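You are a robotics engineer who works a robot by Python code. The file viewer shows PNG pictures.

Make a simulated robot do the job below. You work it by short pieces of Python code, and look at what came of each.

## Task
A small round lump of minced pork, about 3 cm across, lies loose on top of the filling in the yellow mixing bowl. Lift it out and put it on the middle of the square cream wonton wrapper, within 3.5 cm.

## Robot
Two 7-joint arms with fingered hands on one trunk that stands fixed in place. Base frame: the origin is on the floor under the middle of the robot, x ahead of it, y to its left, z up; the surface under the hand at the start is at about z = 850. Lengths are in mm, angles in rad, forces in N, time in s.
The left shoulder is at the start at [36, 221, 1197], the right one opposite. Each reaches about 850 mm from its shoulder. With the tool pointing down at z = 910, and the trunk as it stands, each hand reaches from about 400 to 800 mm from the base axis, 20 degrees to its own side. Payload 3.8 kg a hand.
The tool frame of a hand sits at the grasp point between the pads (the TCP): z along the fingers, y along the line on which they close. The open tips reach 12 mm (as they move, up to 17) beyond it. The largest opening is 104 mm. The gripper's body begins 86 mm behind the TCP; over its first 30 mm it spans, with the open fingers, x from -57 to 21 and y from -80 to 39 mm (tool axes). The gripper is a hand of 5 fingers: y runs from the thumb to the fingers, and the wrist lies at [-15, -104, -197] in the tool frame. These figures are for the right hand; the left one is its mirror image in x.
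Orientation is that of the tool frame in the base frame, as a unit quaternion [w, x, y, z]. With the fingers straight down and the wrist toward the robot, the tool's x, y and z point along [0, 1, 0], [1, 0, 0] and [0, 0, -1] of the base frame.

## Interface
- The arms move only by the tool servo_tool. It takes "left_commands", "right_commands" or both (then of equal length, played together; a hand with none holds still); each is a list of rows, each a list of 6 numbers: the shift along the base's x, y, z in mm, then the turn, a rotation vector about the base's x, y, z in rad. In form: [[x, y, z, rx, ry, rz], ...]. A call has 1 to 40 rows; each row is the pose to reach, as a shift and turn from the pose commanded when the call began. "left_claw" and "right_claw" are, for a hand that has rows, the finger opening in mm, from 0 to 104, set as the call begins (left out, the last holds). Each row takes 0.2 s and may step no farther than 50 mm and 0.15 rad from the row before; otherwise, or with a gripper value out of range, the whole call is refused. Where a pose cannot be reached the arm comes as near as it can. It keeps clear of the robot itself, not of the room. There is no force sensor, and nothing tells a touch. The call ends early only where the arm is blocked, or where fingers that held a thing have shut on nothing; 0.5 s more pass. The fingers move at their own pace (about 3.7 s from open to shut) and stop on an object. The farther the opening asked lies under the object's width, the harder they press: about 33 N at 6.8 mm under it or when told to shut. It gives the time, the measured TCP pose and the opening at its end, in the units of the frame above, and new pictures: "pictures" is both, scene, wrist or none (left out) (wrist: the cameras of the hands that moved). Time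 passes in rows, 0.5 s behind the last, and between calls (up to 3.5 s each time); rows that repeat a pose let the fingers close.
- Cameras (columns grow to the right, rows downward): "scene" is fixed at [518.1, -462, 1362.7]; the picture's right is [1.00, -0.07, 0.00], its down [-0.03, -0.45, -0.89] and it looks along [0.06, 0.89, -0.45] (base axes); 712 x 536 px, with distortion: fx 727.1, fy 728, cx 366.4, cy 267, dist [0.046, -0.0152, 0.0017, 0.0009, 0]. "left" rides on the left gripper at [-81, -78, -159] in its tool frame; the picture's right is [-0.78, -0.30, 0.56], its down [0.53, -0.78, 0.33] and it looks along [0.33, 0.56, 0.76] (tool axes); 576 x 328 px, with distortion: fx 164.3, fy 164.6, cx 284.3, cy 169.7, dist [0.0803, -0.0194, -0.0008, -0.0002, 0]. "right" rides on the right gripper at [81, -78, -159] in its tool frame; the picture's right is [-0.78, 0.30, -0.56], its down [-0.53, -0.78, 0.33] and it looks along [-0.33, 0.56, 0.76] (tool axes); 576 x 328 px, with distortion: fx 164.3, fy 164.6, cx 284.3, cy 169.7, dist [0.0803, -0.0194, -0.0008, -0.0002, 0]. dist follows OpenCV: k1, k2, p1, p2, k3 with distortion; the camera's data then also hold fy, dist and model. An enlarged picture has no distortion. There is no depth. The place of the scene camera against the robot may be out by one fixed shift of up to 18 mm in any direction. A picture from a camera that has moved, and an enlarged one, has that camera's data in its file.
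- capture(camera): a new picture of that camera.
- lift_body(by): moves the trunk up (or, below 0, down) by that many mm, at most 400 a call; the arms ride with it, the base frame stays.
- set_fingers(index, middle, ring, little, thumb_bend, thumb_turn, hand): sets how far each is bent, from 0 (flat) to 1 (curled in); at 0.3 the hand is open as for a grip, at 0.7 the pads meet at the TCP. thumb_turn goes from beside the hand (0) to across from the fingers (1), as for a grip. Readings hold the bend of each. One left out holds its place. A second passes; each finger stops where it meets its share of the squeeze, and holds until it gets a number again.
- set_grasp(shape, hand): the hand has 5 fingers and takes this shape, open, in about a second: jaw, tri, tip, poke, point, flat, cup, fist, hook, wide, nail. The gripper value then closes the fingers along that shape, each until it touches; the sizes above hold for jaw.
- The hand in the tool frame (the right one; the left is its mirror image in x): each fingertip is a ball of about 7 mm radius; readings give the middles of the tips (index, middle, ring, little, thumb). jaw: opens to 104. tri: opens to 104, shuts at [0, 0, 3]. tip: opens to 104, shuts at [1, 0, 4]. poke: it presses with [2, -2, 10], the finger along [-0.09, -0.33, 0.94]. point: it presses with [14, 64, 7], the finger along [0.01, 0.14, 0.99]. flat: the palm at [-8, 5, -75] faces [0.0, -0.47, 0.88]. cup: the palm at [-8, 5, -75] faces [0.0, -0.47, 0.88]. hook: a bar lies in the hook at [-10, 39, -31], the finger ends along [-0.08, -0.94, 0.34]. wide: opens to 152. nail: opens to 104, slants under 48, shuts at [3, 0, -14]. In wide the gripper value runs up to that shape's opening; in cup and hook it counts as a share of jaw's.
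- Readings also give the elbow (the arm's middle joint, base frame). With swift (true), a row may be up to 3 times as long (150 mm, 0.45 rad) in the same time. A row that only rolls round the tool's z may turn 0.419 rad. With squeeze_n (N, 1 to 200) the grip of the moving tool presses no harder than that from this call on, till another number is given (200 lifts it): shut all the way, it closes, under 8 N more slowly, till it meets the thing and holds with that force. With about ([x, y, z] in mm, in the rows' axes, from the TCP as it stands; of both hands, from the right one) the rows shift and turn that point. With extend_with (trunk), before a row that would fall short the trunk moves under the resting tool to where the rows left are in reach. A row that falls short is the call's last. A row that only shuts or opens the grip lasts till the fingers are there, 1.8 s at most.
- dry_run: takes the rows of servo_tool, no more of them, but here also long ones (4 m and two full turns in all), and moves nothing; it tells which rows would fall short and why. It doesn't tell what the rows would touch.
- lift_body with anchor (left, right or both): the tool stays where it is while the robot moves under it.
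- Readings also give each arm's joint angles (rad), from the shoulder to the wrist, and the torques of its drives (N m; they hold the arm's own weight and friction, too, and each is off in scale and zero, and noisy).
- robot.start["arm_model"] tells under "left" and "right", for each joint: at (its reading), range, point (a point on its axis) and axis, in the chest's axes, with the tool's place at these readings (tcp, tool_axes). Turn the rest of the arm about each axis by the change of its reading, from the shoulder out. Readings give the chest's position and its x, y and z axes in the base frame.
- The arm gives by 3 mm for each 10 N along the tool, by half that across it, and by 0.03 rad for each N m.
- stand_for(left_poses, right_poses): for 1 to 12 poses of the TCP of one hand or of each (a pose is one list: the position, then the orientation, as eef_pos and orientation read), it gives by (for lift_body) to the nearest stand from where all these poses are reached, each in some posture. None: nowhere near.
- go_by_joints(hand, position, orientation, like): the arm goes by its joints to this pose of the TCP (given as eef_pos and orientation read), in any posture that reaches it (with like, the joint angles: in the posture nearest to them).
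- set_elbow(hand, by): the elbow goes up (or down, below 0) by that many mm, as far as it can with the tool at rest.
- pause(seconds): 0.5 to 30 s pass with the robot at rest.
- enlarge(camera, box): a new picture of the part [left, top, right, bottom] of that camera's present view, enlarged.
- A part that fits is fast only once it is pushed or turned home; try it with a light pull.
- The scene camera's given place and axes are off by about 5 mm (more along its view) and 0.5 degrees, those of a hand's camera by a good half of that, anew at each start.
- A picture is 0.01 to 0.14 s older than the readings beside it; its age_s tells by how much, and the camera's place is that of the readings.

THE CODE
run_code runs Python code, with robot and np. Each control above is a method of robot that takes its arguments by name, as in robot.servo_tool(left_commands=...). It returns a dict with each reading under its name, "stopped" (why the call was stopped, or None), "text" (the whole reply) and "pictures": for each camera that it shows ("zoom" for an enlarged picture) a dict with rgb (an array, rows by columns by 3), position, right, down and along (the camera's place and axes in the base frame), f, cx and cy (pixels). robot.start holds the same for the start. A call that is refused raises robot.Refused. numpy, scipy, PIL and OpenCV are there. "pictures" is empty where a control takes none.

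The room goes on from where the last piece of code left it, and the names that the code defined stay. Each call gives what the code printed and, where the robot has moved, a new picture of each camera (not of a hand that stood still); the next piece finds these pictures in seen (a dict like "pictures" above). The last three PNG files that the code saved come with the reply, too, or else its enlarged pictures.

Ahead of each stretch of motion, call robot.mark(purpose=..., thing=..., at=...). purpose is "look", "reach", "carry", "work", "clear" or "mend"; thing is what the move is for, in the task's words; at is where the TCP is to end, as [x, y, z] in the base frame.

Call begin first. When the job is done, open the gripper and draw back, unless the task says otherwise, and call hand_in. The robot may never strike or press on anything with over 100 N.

Request:
begin()

```text
The code runs in /workdir/runs/start0.
time_s: 0.0
left_eef_pos: [361.9, 338.8, 1007.4]
left_orientation: [0.001, 0.707, 0.707, -0.001]
left_finger_gap: 103.7
left_shape: jaw
left_bend: [0.3, 0.3, 0.3, 0.3, 0.3, 0.97]
left_fingertips: [[-6.2, 57.6, 3.1], [11.6, 59.6, 3.8], [28.1, 59.8, -0.1], [42.9, 56.5, -19.0], [0.6, -58.2, 2.1]]
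left_joint angles: [0.162, 0.337, 0.506, 2.482, 0.592, -2.0, -0.021]
left_joint torques: [6.39, 6.01, 1.88, 3.97, -0.07, 0.66, -0.05]
left_elbow: [80.2, 328.0, 931.5]
right_eef_pos: [427.7, -53.7, 1029.9]
right_orientation: [0.0, 0.707, 0.707, 0.0]
right_finger_gap: 103.8
right_shape: jaw
right_bend: [0.3, 0.3, 0.3, 0.3, 0.3, 0.97]
right_fingertips: [[6.0, 57.5, 2.2], [-10.9, 58.9, 3.5], [-28.3, 58.8, 0.0], [-42.9, 57.2, -19.0], [-0.3, -58.8, 1.0]]
right_joint angles: [1.276, 0.639, -1.112, 2.236, 0.787, -1.817, 1.299]
right_joint torques: [11.27, 1.08, 8.75, 0.95, -0.48, 0.35, -0.02]
right_elbow: [271.5, -373.2, 1116.0]
trunk travel left (down, up): [-272.0, 185.0]
chest position: [-4.3, -0.2, 1200.7]
chest axes: [[0.9959, 0.0, -0.0909], [0.0, 1.0, 0.0], [0.0909, 0.0, 0.9959]]
at 0 s; pictures: scene, right, left
```

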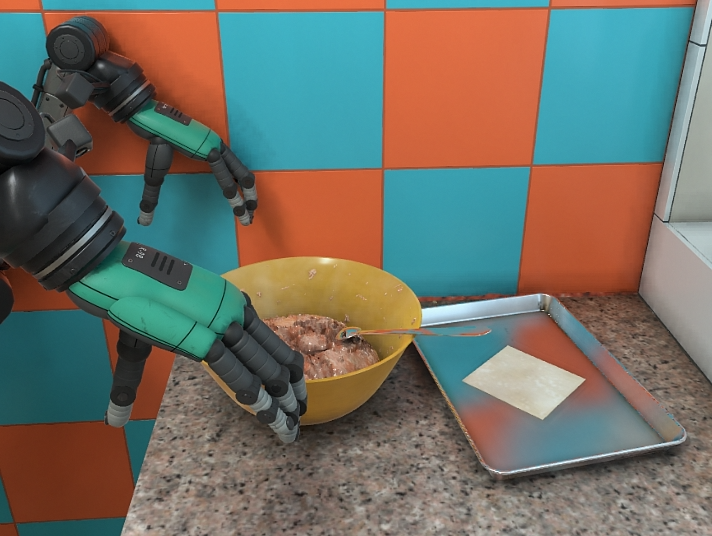

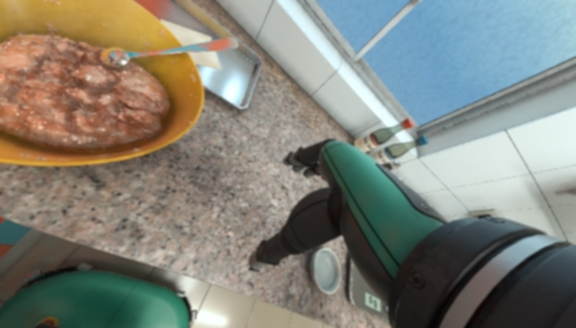

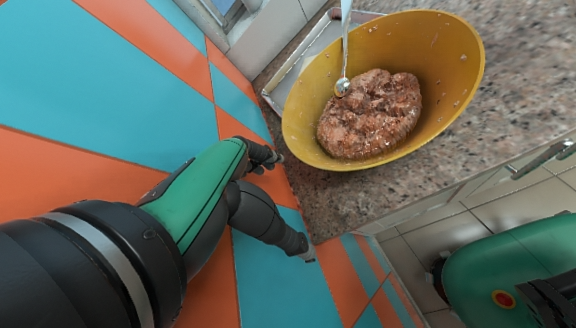

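```python
from PIL import Image
S=robot.start
for k,p in S['pictures'].items():
    print(k,{a:(b if a!='rgb' else b.shape) for a,b in p.items()})
z1=robot.enlarge(camera='scene',box=[250,280,410,400])['pictures']['zoom']
z2=robot.enlarge(camera='left',box=[300,50,440,170])['pictures']['zoom']
z3=robot.enlarge(camera='right',box=[0,20,190,160])['pictures']['zoom']
for n,z in zip('123',(z1,z2,z3)):
    Image.fromarray(z['rgb']).save(f'z{n}.png'); print({a:(b if a!='rgb' else b.shape) for a,b in z.items()})
print(S['arm_model'])
```

```text
scene {'position': array([ 518.1, -462. , 1362.7]), 'right': array([ 0.9975, -0.0706,  0.    ]), 'down': array([-0.032 , -0.4519, -0.8915]), 'along': array([ 0.0629,  0.8893, -0.453 ]), 'f': 727.1, 'cx': 366.4, 'cy': 267.0, 'fy': 728.0, 'dist': array([ 0.046 , -0.0152,  0.0017,  0.0009,  0.    ]), 'model': 'radial', 'age_s': 0.019, 'rgb': (536, 712, 3)}
right {'position': array([ 349.2,   29.6, 1188.8]), 'right': array([ 0.2962, -0.7761,  0.5568]), 'down': array([-0.7759, -0.5354, -0.3336]), 'along': array([ 0.557 , -0.3332, -0.7608]), 'f': 164.3, 'cx': 284.3, 'cy': 169.7, 'fy': 164.6, 'dist': array([ 0.0803, -0.0194, -0.0008, -0.0002,  0.    ]), 'model': 'radial', 'age_s': 0.025, 'rgb': (328, 576, 3)}
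left {'position': array([ 284.2,  259.5, 1167.8]), 'right': array([-0.296 , -0.7754, -0.5578]), 'down': array([-0.7767,  0.5353, -0.332 ]), 'along': array([ 0.556 ,  0.335 , -0.7607]), 'f': 164.3, 'cx': 284.3, 'cy': 169.7, 'fy': 164.6, 'dist': array([ 0.0803, -0.0194, -0.0008, -0.0002,  0.    ]), 'model': 'radial', 'age_s': 0.024, 'rgb': (328, 576, 3)}
{'position': array([ 518.1, -462. , 1362.7]), 'right': array([ 0.9975, -0.0706,  0.    ]), 'down': array([-0.032 , -0.4519, -0.8915]), 'along': array([ 0.0629,  0.8893, -0.453 ]), 'f': 3237.8, 'cx': 517.9, 'cy': -54.6, 'age_s': 0.019, 'rgb': (539, 712, 3)}
{'position': array([ 284.2,  259.5, 1167.8]), 'right': array([-0.296 , -0.7754, -0.5578]), 'down': array([-0.7767,  0.5353, -0.332 ]), 'along': array([ 0.556 ,  0.335 , -0.7607]), 'f': 463.9, 'cx': 57.5, 'cy': 325.3, 'age_s': 0.024, 'rgb': (326, 576, 3)}
{'position': array([ 349.2,   29.6, 1188.8]), 'right': array([ 0.2962, -0.7761,  0.5568]), 'down': array([-0.7759, -0.5354, -0.3336]), 'along': array([ 0.557 , -0.3332, -0.7608]), 'f': 401.0, 'cx': 727.6, 'cy': 347.4, 'age_s': 0.025, 'rgb': (326, 576, 3)}
{'left': {'at': [0.16197, 0.3372, 0.50667, 2.48116, 0.59132, -2.00067, -0.02164], 'range': [[-1.15192, 2.96706], [-0.40143, 2.56563], [-2.56563, 2.56563], [0.03491, 2.51327], [-2.86234, 2.86234], [-2.00713, 2.00713], [-3.00197, 3.00197]], 'point': [[39.8, 152.0, 0.2], [39.8, 221.1, 0.3], [53.1, 250.0, -81.3], [109.0, 331.2, -262.9], [172.6, 350.0, -176.3], [260.3, 354.4, 28.7], [297.2, 354.4, -12.0]], 'axis': [[0.0, -1.0, 0.0], [0.9869, 0.0, 0.1614], [-0.1523, -0.3308, 0.9313], [0.5256, -0.8251, -0.2072], [-0.3932, -0.0197, -0.9192], [0.0159, -0.9998, 0.0146], [-0.6718, 0.0002, 0.7407]], 'slides': [False, False, False, False, False, False, False], 'tcp': [382.2, 339.3,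 -158.2], 'tool_axes': [[0.0001, 1.0, -0.0001], [0.9959, -0.0001, 0.0908], [0.0908, -0.0002, -0.9959]]}, 'right': {'at': [1.27549, 0.63897, -1.11143, 2.23542, 0.78679, -1.81619, 1.29783], 'range': [[-1.15192, 2.96706], [-0.40143, 2.56563], [-2.56563, 2.56563], [0.03491, 2.51327], [-2.86234, 2.86234], [-2.00713, 2.00713], [-3.00197, 3.00197]], 'point': [[39.8, -152.1, 0.2], [39.8, -221.1, 0.2], [107.0, -273.4, -20.2], [283.0, -374.0, -60.0], [315.7, -276.8, -23.2], [322.6, -68.4, 56.1], [359.5, -68.4, 15.3]], 'axis': [[0.0, -1.0, 0.0], [-0.2909, 0.0, -0.9568], [0.768, -0.5964, -0.2335], [0.0077, -0.3559, 0.9345], [0.0305, 0.9342, 0.3556], [0.7132, -0.2696, 0.6471], [0.6719, -0.0001, -0.7406]], 'slides': [False, False, False, False, False, False, False], 'tcp': [444.5, -53.4, -130.9], 'tool_axes': [[0.0, 1.0, -0.0001], [0.9959, 0.0, 0.0909], [0.0909, -0.0001, -0.9959]]}}
at 0 s; pictures: z1.png, z2.png, z3.png
```

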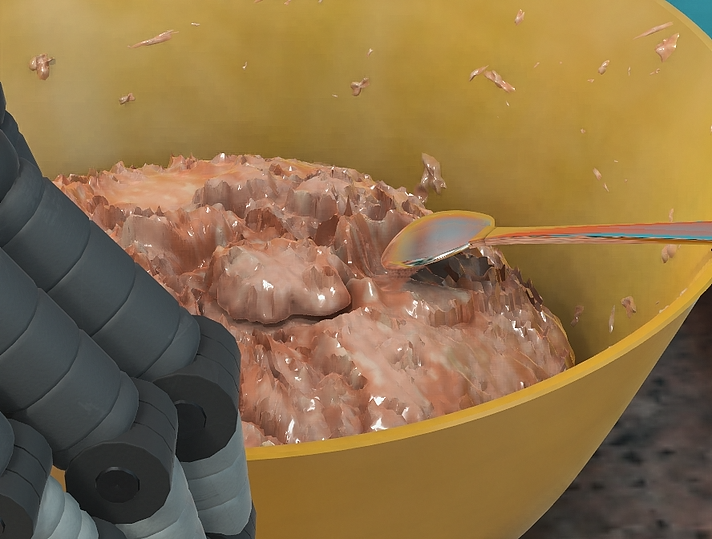

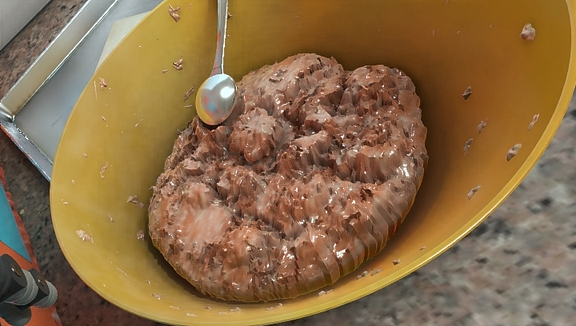

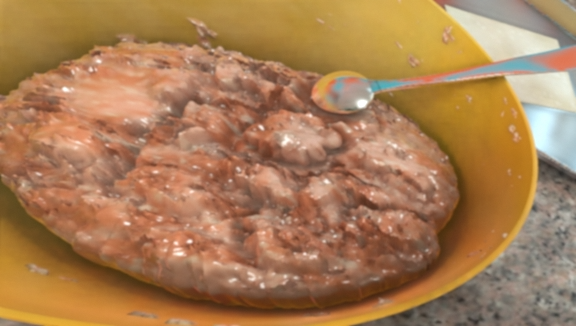

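```python
import cv2
def ray(p,u,v):
    fy=p.get('fy',p['f'])
    if p.get('dist') is not None:
        K=np.array([[p['f'],0,p['cx']],[0,fy,p['cy']],[0,0,1]])
        x,y=cv2.undistortPoints(np.array([[[u,v]]],float),K,np.array(p['dist']))[0,0]
    else: x,y=(u-p['cx'])/p['f'],(v-p['cy'])/fy
    d=x*np.array(p['right'])+y*np.array(p['down'])+np.array(p['along'])
    return np.array(p['position'],float),d/np.linalg.norm(d)
def tri(rs):
    A=np.zeros((3,3));b=np.zeros(3)
    for o,d in rs:
        M=np.eye(3)-np.outer(d,d);A+=M;b+=M@o
    X=np.linalg.solve(A,b)
    return X.round(1),[round(float(np.linalg.norm(np.cross(X-o,d))),1) for o,d in rs]
def onz(p,u,v,z):
    o,d=ray(p,u,v);return (o+d*(z-o[2])/d[2]).round(1)
def proj(p,X):
    X=np.atleast_2d(np.array(X,float))-p['position']
    c=np.stack([X@p['right'],X@p['down'],X@p['along']],1)
    K=np.array([[p['f'],0,p['cx']],[0,p.get('fy',p['f']),p['cy']],[0,0,1]])
    return cv2.projectPoints(c,np.zeros(3),np.zeros(3),K,np.array(p.get('dist',np.zeros(5)),float))[0][:,0]
print(tri([ray(z1,282,283),ray(z2,258,137),ray(z3,297,138)]))
print(tri([ray(z2,258,137),ray(z3,297,138)]))
print('spoon',tri([ray(z1,438,240),ray(z2,216,99),ray(z3,343,93)]))
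a1=robot.enlarge(camera='scene',box=[270,300,380,383])['pictures']['zoom']
a2=robot.enlarge(camera='left',box=[325,75,395,125])['pictures']['zoom']
a3=robot.enlarge(camera='right',box=[55,40,145,105])['pictures']['zoom']
for n,z in zip('123',(a1,a2,a3)):
    Image.fromarray(z['rgb']).resize((z['rgb'].shape[1]*2,z['rgb'].shape[0]*2),Image.LANCZOS).save(f'z{n}.png')
```

```text
(array([497.9, 202.7, 927. ]), [11.7, 7.0, 5.6])
(array([489.4, 199.8, 929.5]), [0.7, 0.7])
spoon (array([536.8, 206.9, 934.5]), [11.4, 6.2, 6.7])
at 0 s; pictures: z1.png, z2.png, z3.png
```

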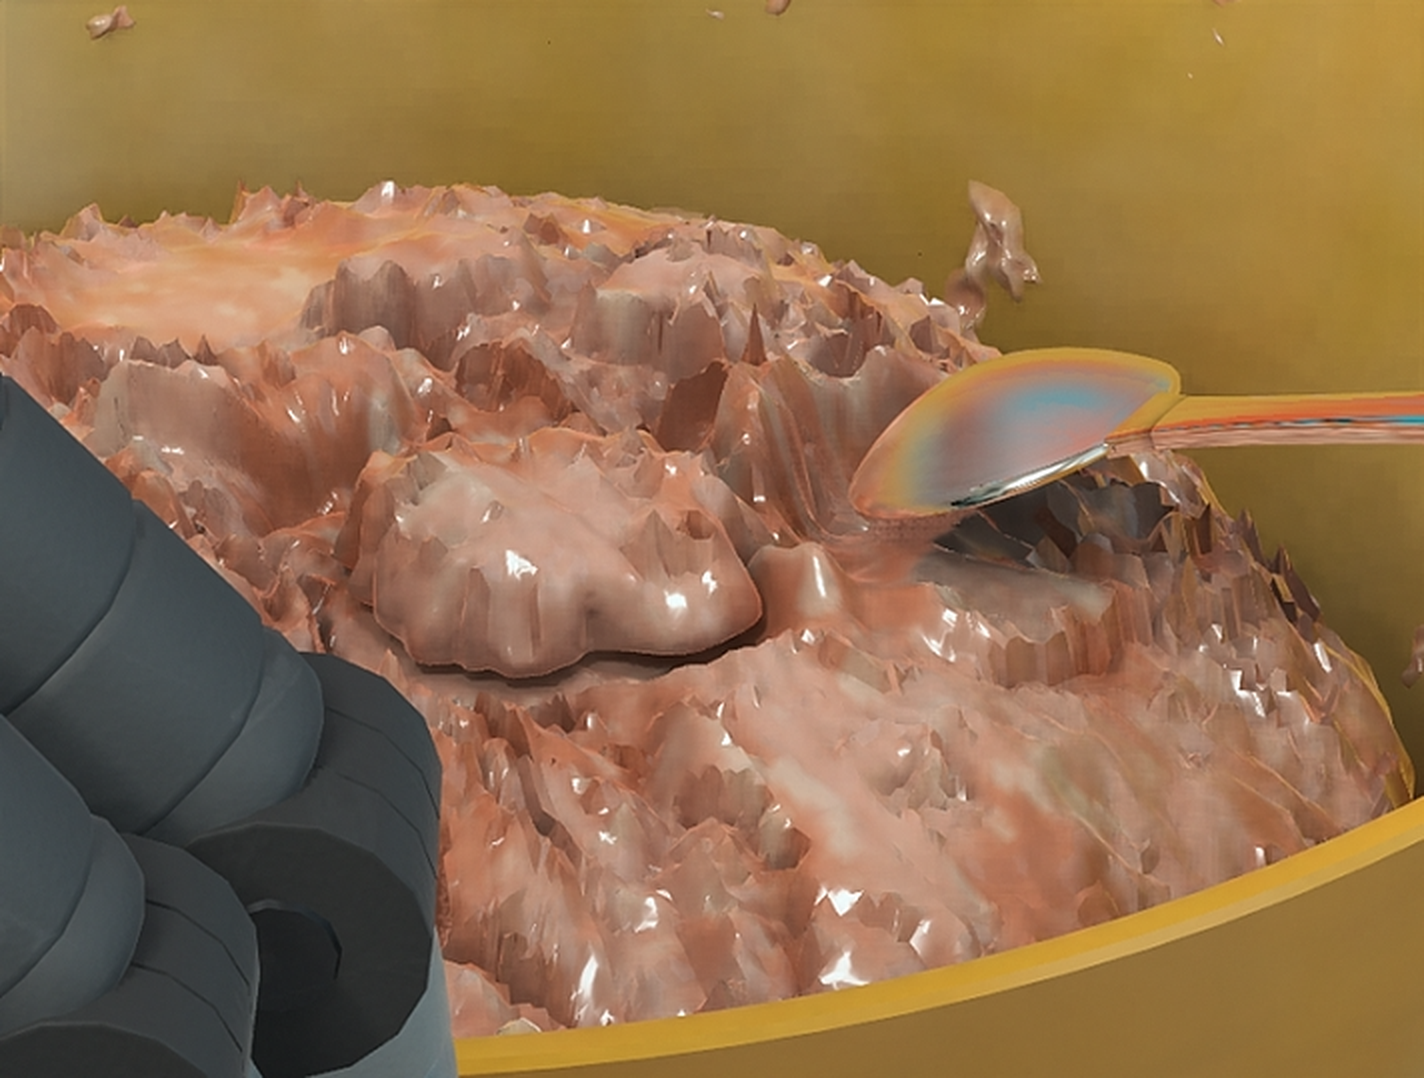

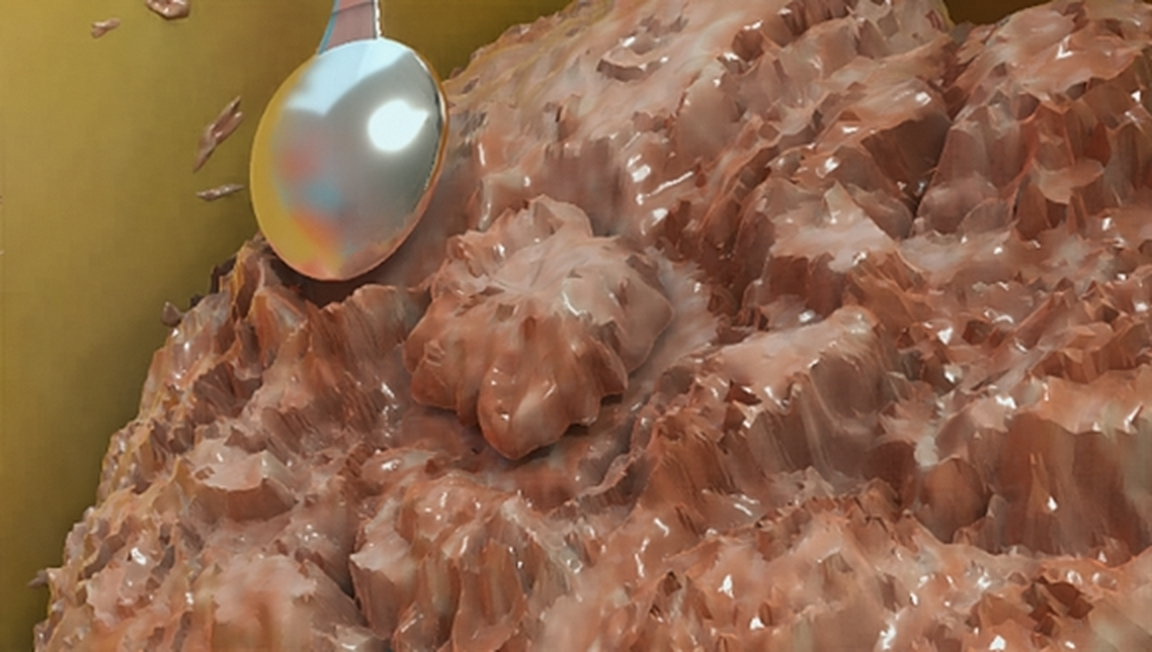

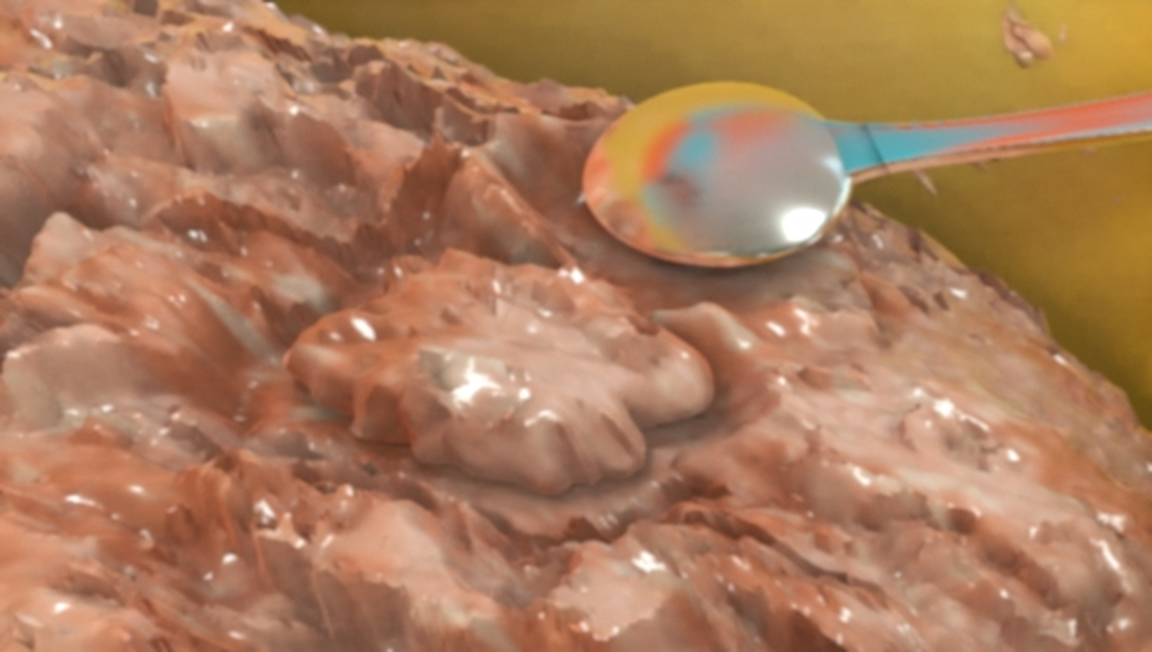

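```python
from scipy.spatial.transform import Rotation as Rot
from PIL import ImageDraw
def Rq(q): return Rot.from_quat([q[1],q[2],q[3],q[0]]).as_matrix()
def tips(r,h):
    return np.array(r[h+'_eef_pos'])+np.array(r[h+'_fingertips'])@Rq(r[h+'_orientation']).T
def draw(p,pts,name,sc=2,col='red',rad=3):
    im=Image.fromarray(p['rgb']).resize((p['rgb'].shape[1]*sc,p['rgb'].shape[0]*sc),Image.LANCZOS);d=ImageDraw.Draw(im)
    if len(pts):
        for u,v in (proj(p,pts)+.5)*sc: d.ellipse([u-rad,v-rad,u+rad,v+rad],fill=col)
    im.save(name)
b1=robot.enlarge(camera='scene',box=[120,130,280,250])['pictures']['zoom']
b2=robot.enlarge(camera='scene',box=[90,290,330,470])['pictures']['zoom']
b3=robot.enlarge(camera='scene',box=[400,290,600,440])['pictures']['zoom']
draw(b1,tips(S,'left'),'z1.png');draw(b2,tips(S,'right'),'z2.png');draw(b3,[],'z3.png')
print(tips(S,'left'),tips(S,'right'));print(proj(b1,tips(S,'left'))*2,proj(b2,tips(S,'right'))*2,b1['f'],b2['f'])
```

```text
[[ 419.5         332.59125538 1004.31755127]
 [ 421.5         350.38920396 1003.56720056]
 [ 421.7         366.90017045 1007.42050895]
 [ 418.4         381.75357647 1026.27856637]
 [ 303.7         339.39405702 1005.29831109]] [[ 485.2  -47.7 1027.7]
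 [ 486.6  -64.6 1026.4]
 [ 486.5  -82.  1029.9]
 [ 484.9  -96.6 1048.9]
 [ 368.9  -54.  1028.9]]
[[1031.61268325  951.62666692]
 [1058.67701906  901.64745244]
 [1068.15027481  826.80670043]
 [1042.25080239  658.76536562]
 [ 152.59853517  949.25483491]] [[1120.39528827  811.02958245]
 [1127.89199656  913.24614153]
 [1119.99144317  992.17404021]
 [1090.45088913  948.55116498]
 [ 112.87824682  883.43729305]] 3254.4 2169.6
at 0 s; pictures: z1.png, z2.png, z3.png
```

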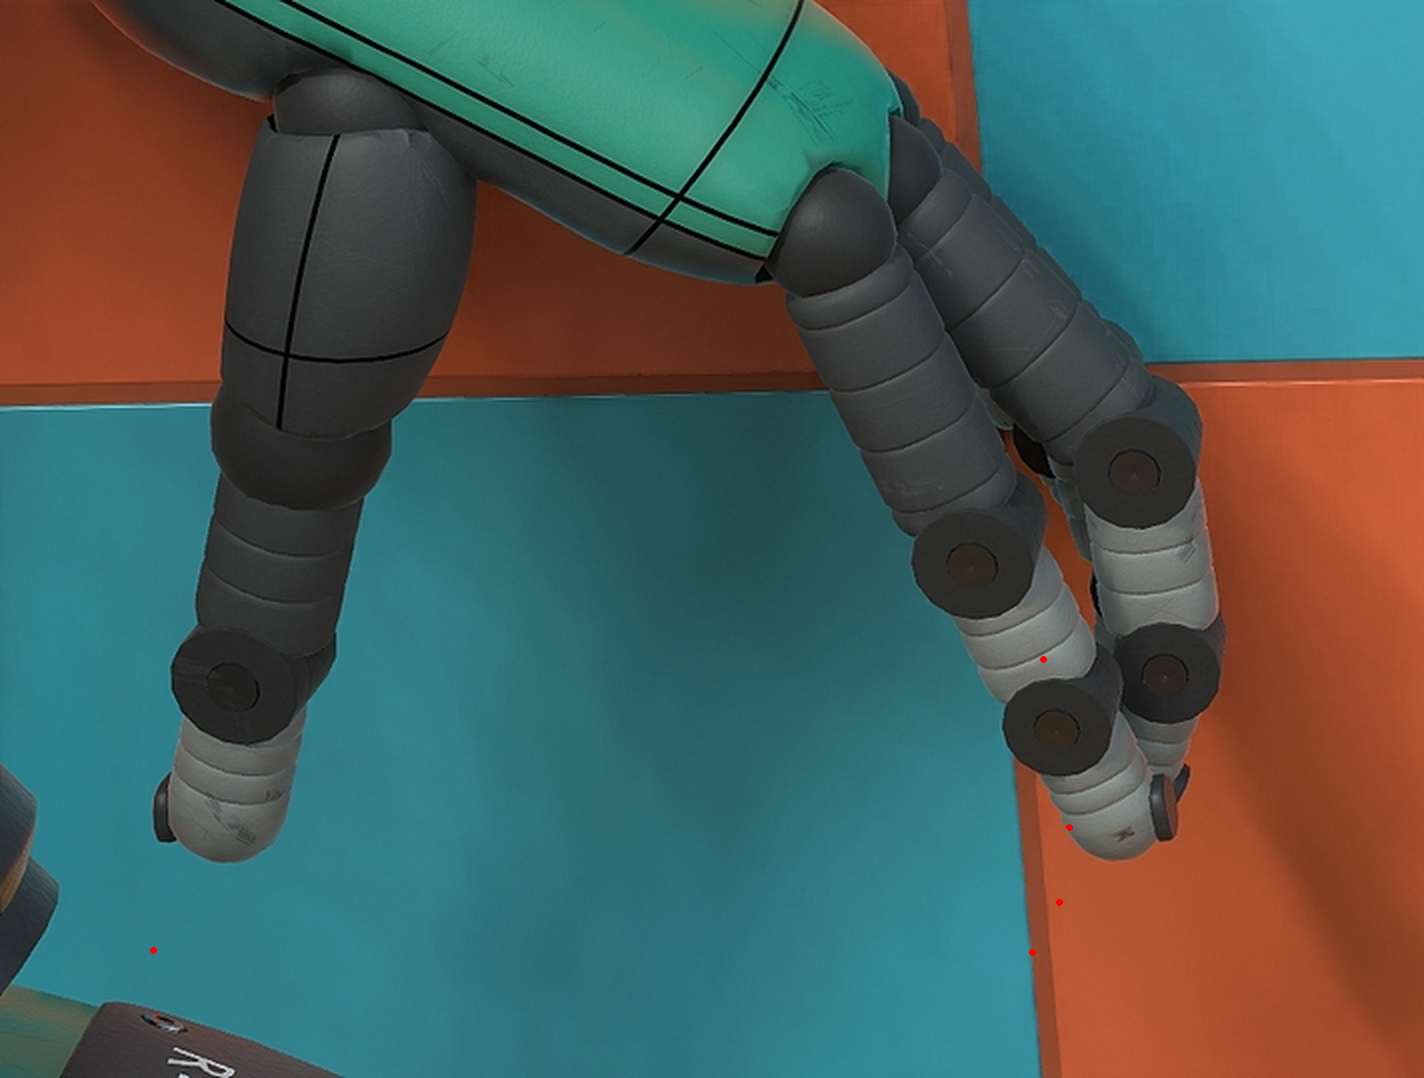

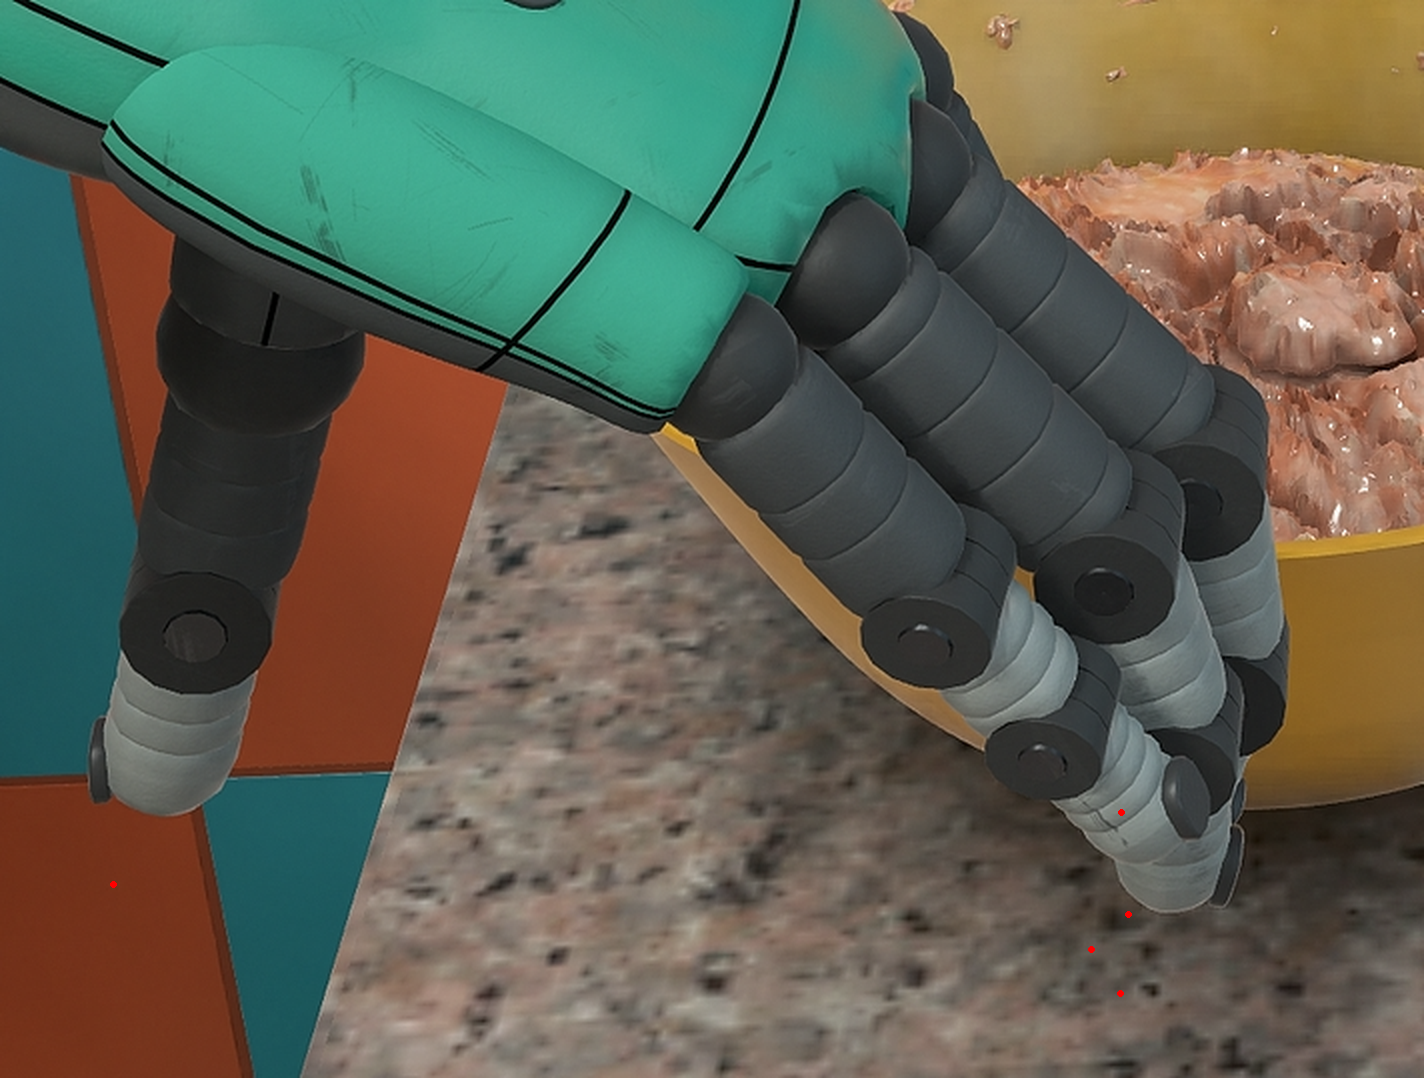

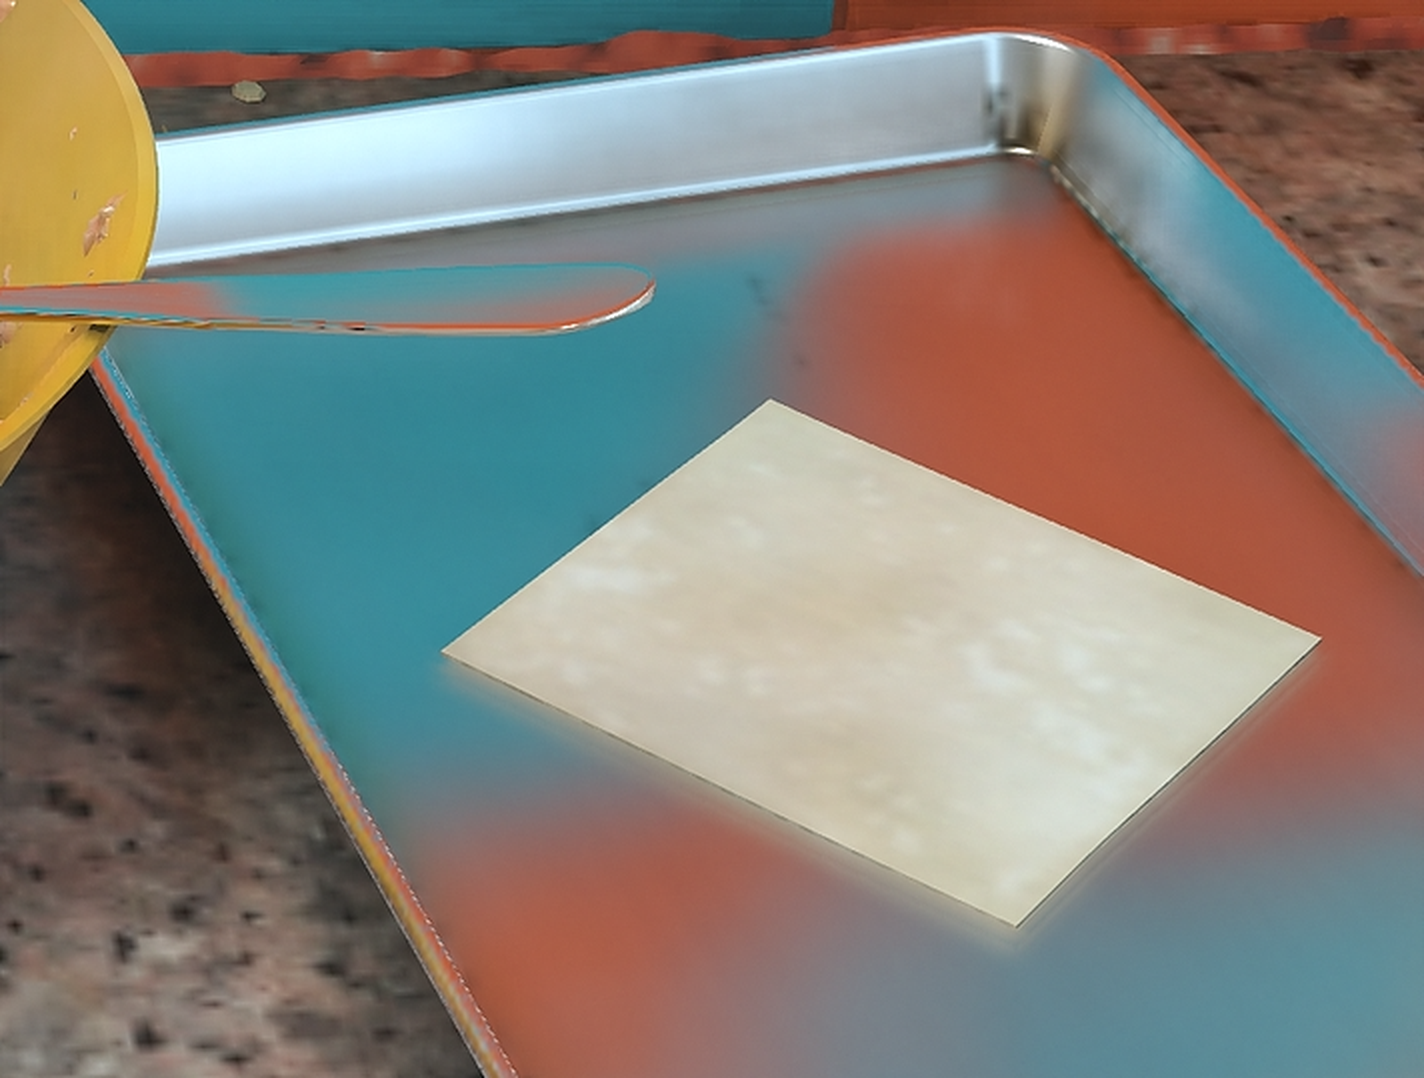

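```python
c1=robot.enlarge(camera='left',box=[215,125,345,285])['pictures']['zoom']
c2=robot.enlarge(camera='right',box=[225,125,355,285])['pictures']['zoom']
c3=robot.enlarge(camera='right',box=[140,5,280,120])['pictures']['zoom']
draw(c1,tips(S,'left'),'z1.png');draw(c2,tips(S,'right'),'z2.png');draw(c3,[],'z3.png')
print(proj(c1,tips(S,'left'))*2,proj(c2,tips(S,'right'))*2,c1['f'],c2['f'])
```

```text
[[576.01553045 149.33074933]
 [535.09754191 174.92202931]
 [491.72545938 196.76276417]
 [421.75376872 210.44823597]
 [690.78761203 533.20162207]] [[585.4610692  153.29829163]
 [622.47787555 179.26509829]
 [666.79303613 203.46474192]
 [737.91639    212.66799345]
 [474.50310551 540.14334963]] 343.9 343.9
at 0 s; pictures: z1.png, z2.png, z3.png
```

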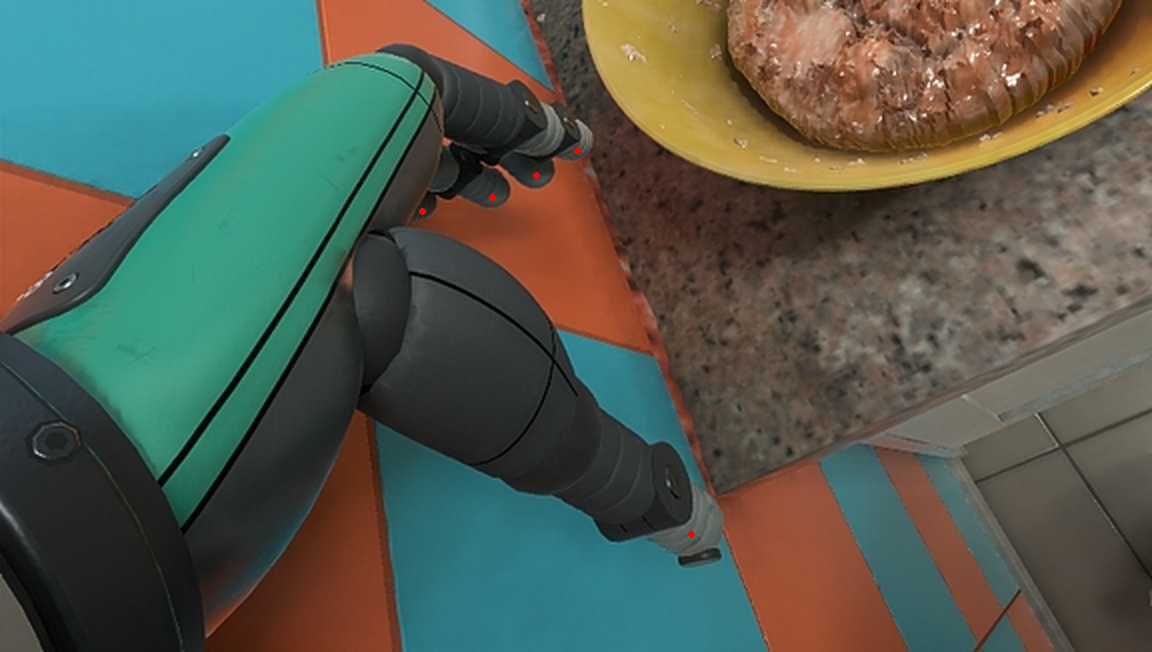

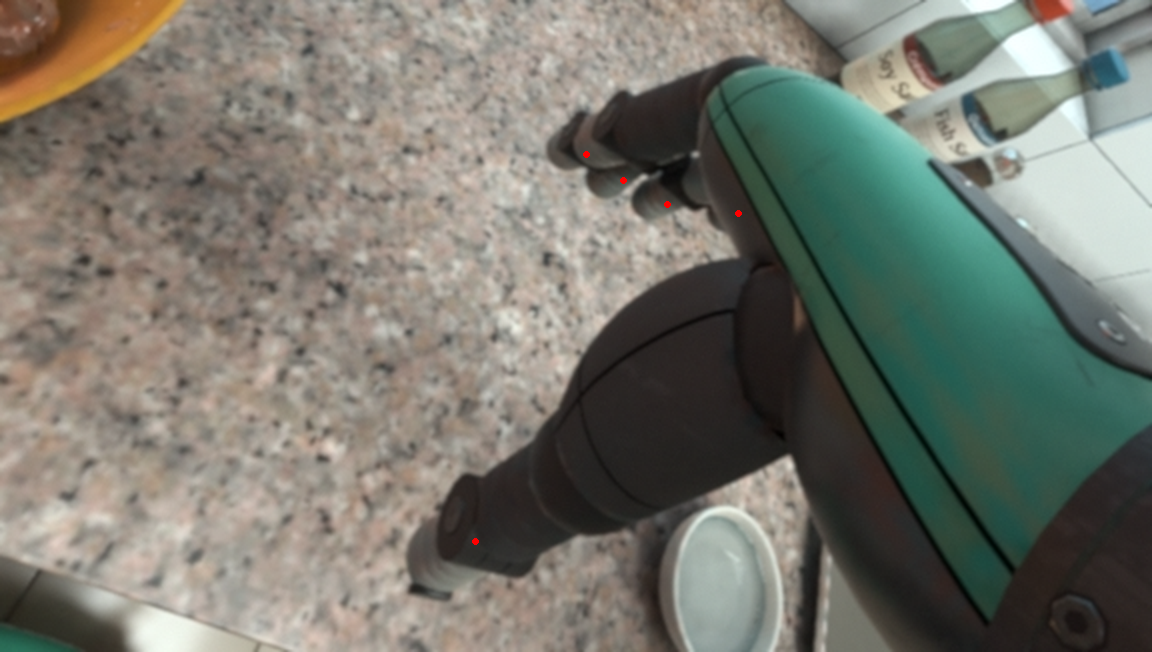

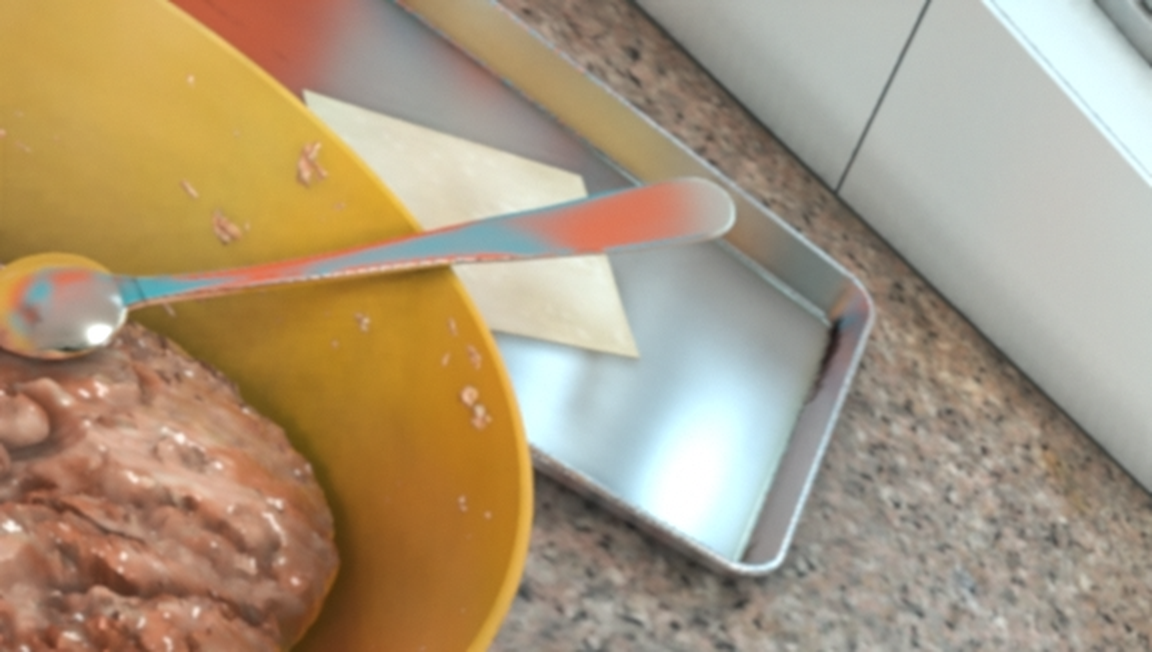

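```python
d1=robot.enlarge(camera='left',box=[245,0,405,125])['pictures']['zoom']
d2=robot.enlarge(camera='scene',box=[440,280,712,490])['pictures']['zoom']
d3=robot.enlarge(camera='scene',box=[190,245,450,440])['pictures']['zoom']
draw(d1,[],'z1.png');draw(d2,[],'z2.png');draw(d3,[],'z3.png')
```

```text
at 0 s; pictures: z1.png, z2.png, z3.png
```

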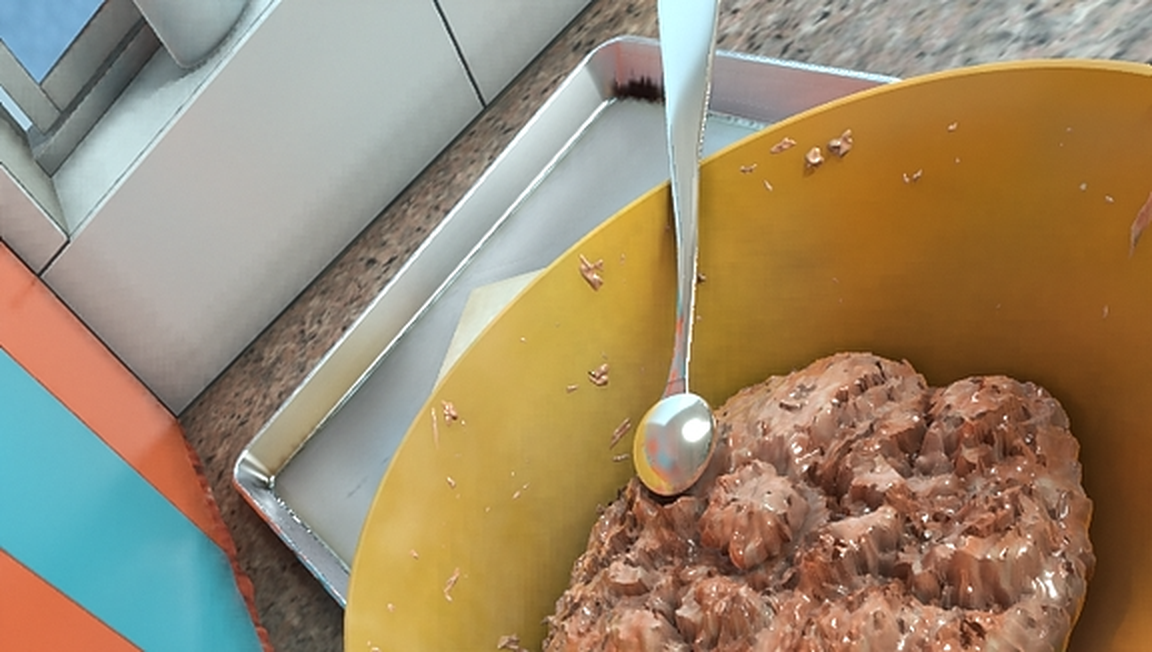

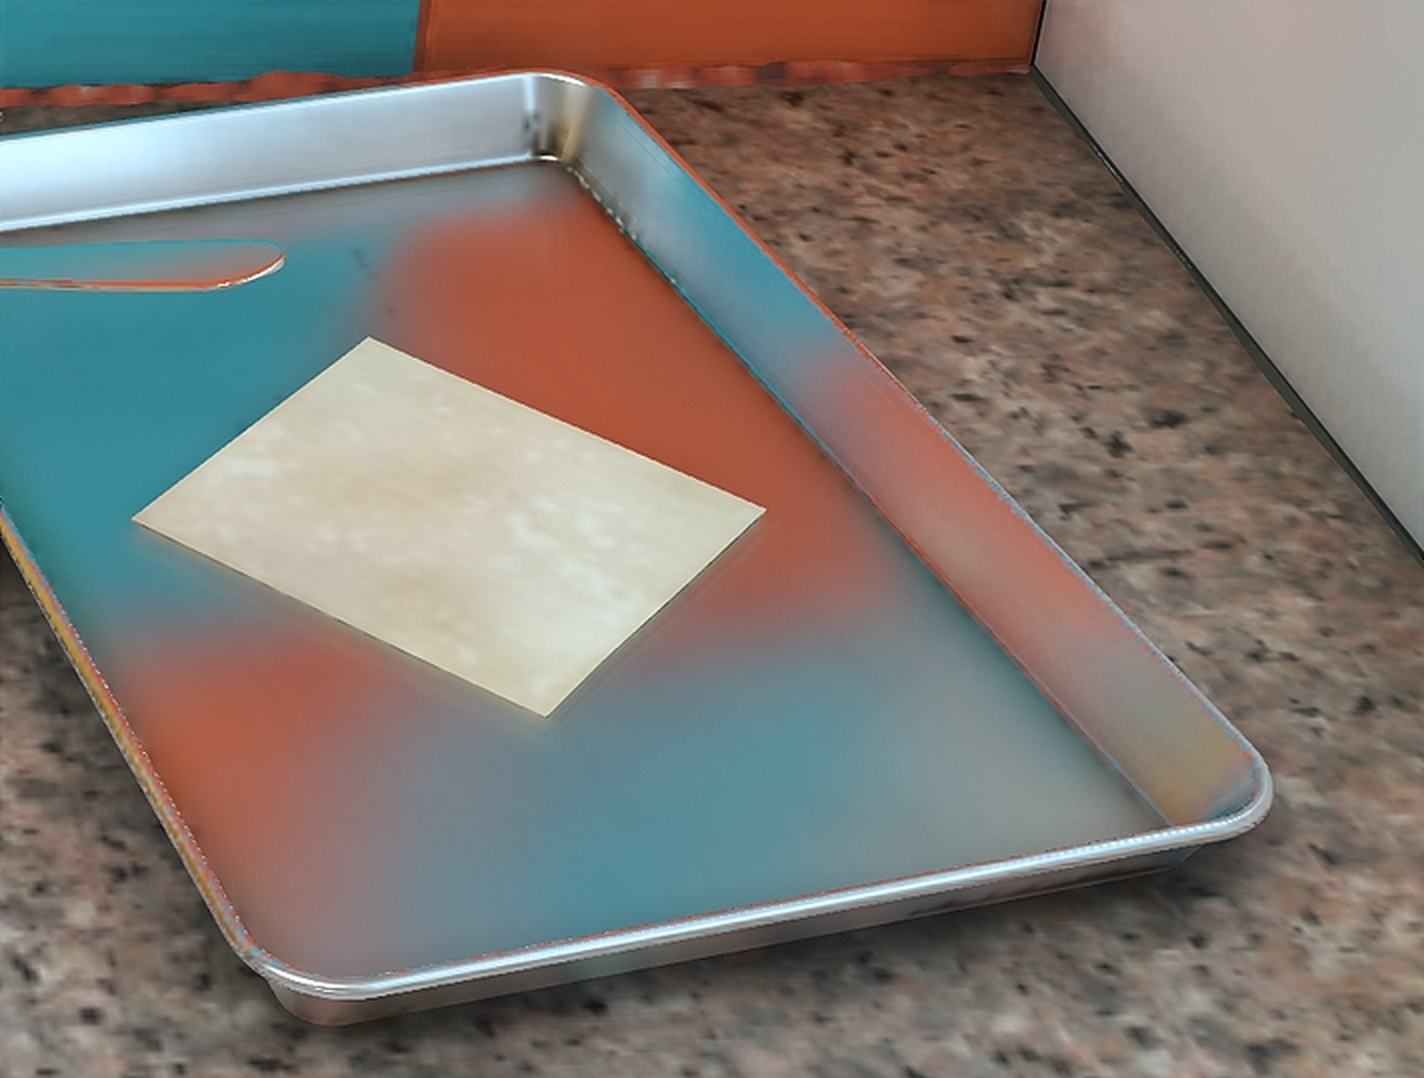

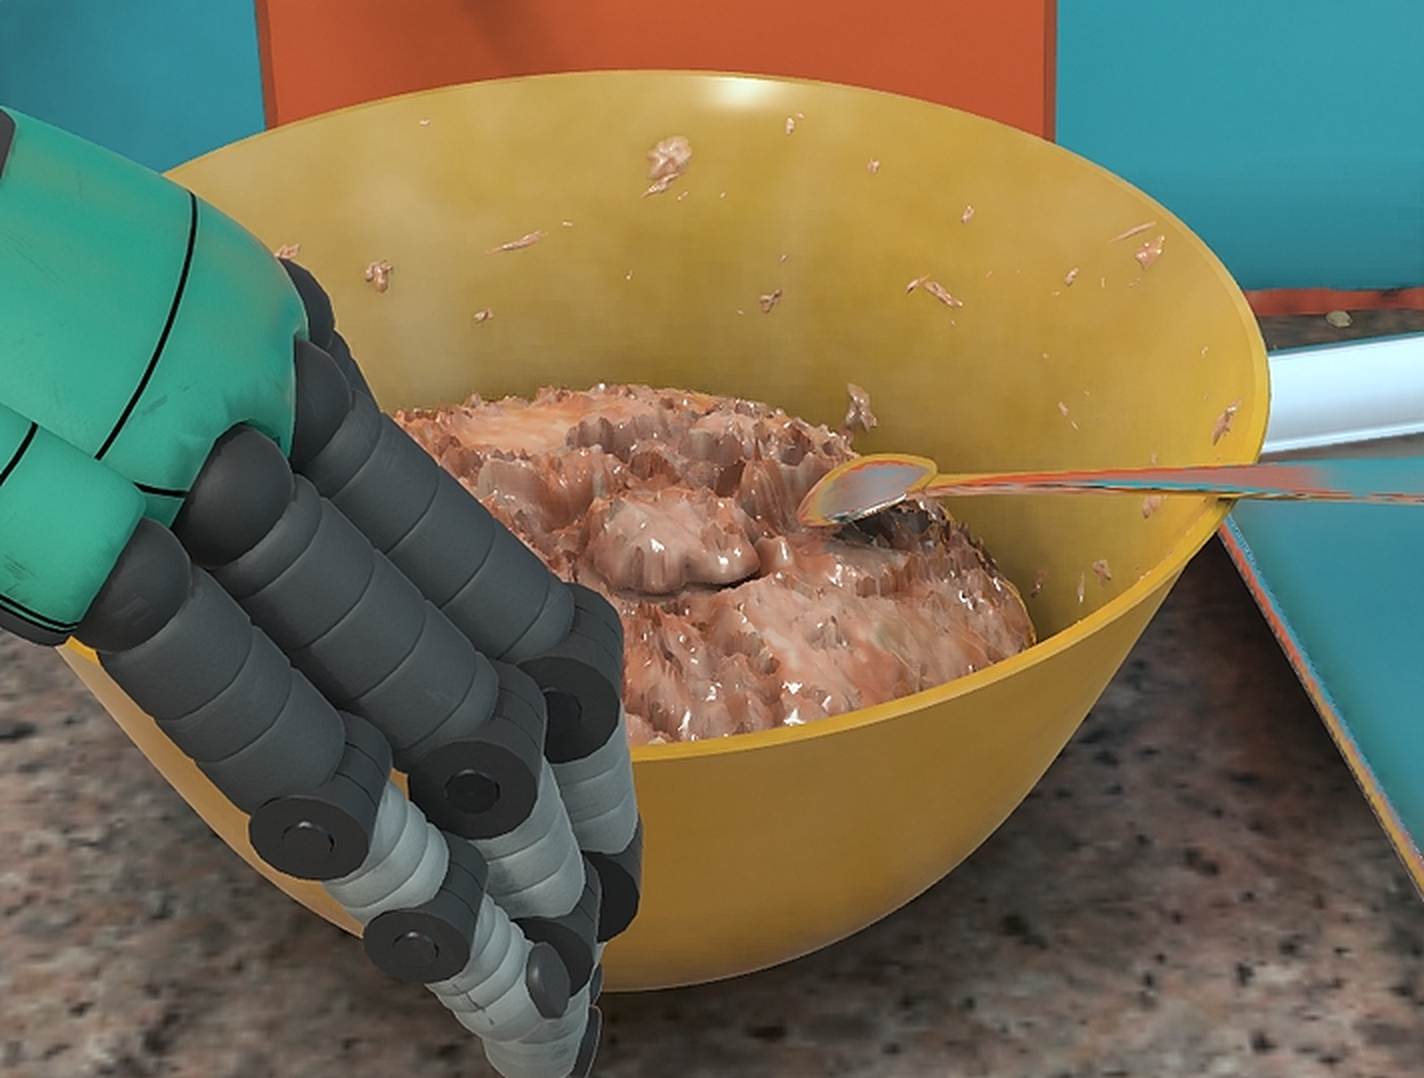

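```python
from scipy.optimize import least_squares
def nrm(p,x,y,sc=2):
    o,d=ray(p,x/sc-.5,y/sc-.5); M=np.array([p['right'],p['down'],p['along']]); c=M@d; return c/np.linalg.norm(c)
obs={
'wfar':[('scene',b3,771,400),('right',c3,304,90)],
'wright':[('scene',b3,1322,638),('right',c3,582,175),('left',d1,472,290)],
'wnear':[('scene',b3,1017,927),('right',c3,639,357)],
'A':[('scene',d3,1226,422),('right',c3,310,163),('left',d1,592,272)],
'B':[('scene',d3,1151,503),('right',c3,226,228),('left',d1,599,375)],
'C':[('scene',d3,1204,352),('right',c3,190,78),('left',d1,523,339)],
'D':[('right',c3,469,396),('left',d1,814,156)],
'E':[('right',c3,479,416),('left',d1,841,144)],
'F':[('right',c3,463,503),('left',d1,912,177)],
'G':[('right',c3,488,515),('left',d1,953,127)],
'wl':[('right',c3,838,191),('left',d1,485,106)],
'wc':[('scene',d2,1033,68),('left',d1,178,416)],
'H':[('scene',d3,1150,252),('left',d1,450,411)],
'I':[('scene',d3,1071,276),('left',d1,451,483)],
'J':[('scene',d3,967,214),('left',d1,414,554)],
'spend':[('scene',b3,645,297),('right',c3,735,210)],
'lump':[('scene',a1,555,555),('left',a2,540,325),('right',a3,505,365)],
'spbowl':[('scene',a1,1015,430),('left',a2,348,158),('right',a3,716,175)],
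}
tl,tr=tips(S,'left'),tips(S,'right')
known=[('scene',b1,228,803,tl[4]),('scene',b1,1115,808,tl[0]),('scene',b2,168,750,tr[4]),('scene',b2,1172,855,tr[2]),
('left',c1,574,142,tl[0]),('left',c1,535,170,tl[1]),('left',c1,491,189,tl[2]),('left',c1,697,532,tl[4]),
('right',c2,566,149,tr[0]),('right',c2,605,179,tr[1]),('right',c2,652,202,tr[2]),('right',c2,434,556,tr[4])]
cams=['scene','left','right'];P0=S['pictures']
names=list(obs)
X0=np.array([tri([ray(p,x/2-.5,y/2-.5) for c,p,x,y in obs[n]])[0] for n in names])
def camp(x,c):
    i=cams.index(c);p=P0[c];M=np.array([p['right'],p['down'],p['along']])
    return p['position']+x[6*i:6*i+3], Rot.from_rotvec(x[6*i+3:6*i+6]).as_matrix()@M
def res(x):
    r=[]
    for i,c in enumerate(cams):
        r+=list(x[6*i:6*i+3]/(10 if c=='scene' else 3.5));r+=list(x[6*i+3:6*i+6]/(0.008 if c=='scene' else 0.005))
    X=x[18:].reshape(-1,3)
    for n,Xn in zip(names,X):
        for c,p,u,v in obs[n]:
            o,M=camp(x,c);d=M@(Xn-o);L=np.linalg.norm(d)
            r+=list((d/L-nrm(p,u,v))*L/(1.5 if n in('lump','spbowl','spend','wc','wl') else .7))
    for c,p,u,v,Xn in known:
        o,M=camp(x,c);d=M@(Xn-o);L=np.linalg.norm(d);r+=list((d/L-nrm(p,u,v))*L/1.3)
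    return np.array(r)
sol=least_squares(res,np.r_[np.zeros(18),X0.ravel()]);xs=sol.x
np.set_printoptions(suppress=True,precision=3)
print(xs[:18].reshape(3,6),sol.cost,len(sol.fun))
for n,X in zip(names,xs[18:].reshape(-1,3)):print(n,X.round(1))
print(sol.fun[-36:].reshape(-1,3))
def fix(p,c):
    i=cams.index(c);M0=np.array([P0[c][k] for k in('right','down','along')]);M=np.array([p[k] for k in('right','down','along')])
    q=dict(p);q['position']=p['position']+M.T@(M0@xs[6*i:6*i+3]);M2=Rot.from_rotvec(xs[6*i+3:6*i+6]).as_matrix()@M
    q['right'],q['down'],q['along']=M2;return q
```

```text
[[-3.357 -5.311 -8.144  0.008  0.007  0.009]
 [-1.385  1.613 -2.3   -0.002  0.001 -0.002]
 [ 5.245 -7.223 -1.652  0.003 -0.001  0.008]] 13.189328253303785 180
wfar [737.8 277.9 853.1]
wright [810.6 203.8 853.8]
wnear [741.7 136.1 853. ]
A [607.2 189.  947.9]
B [595.  203.1 920.9]
C [606.3 219.  946.2]
D [577.2 124.7 946.1]
E [572.4 119.  947. ]
F [553.9 110.  935.2]
G [548.  100.8 944.8]
wl [948.9 131.2 855.1]
wc [948.7 397.6 854.1]
H [598.6 253.4 949.7]
I [583.5 267.4 936.5]
J [562.9 291.9 938.7]
spend [667.  103.3 986.6]
lump [498.4 198.5 917.7]
spbowl [537.2 202.6 925.4]
[[ 0.105  0.251  0.048]
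 [-1.051  0.739 -0.129]
 [ 0.191 -0.405  0.147]
 [-0.102  0.404 -0.103]
 [ 0.452  0.328  0.033]
 [-0.069 -0.145 -0.009]
 [ 0.033  0.674  0.001]
 [-0.854 -0.567  0.408]
 [ 0.265  0.288  0.01 ]
 [ 0.15  -0.431 -0.016]
 [-0.197  0.14   0.025]
 [ 1.082 -0.551  0.478]]
at 0 s; pictures: none, as the robot has not moved
```

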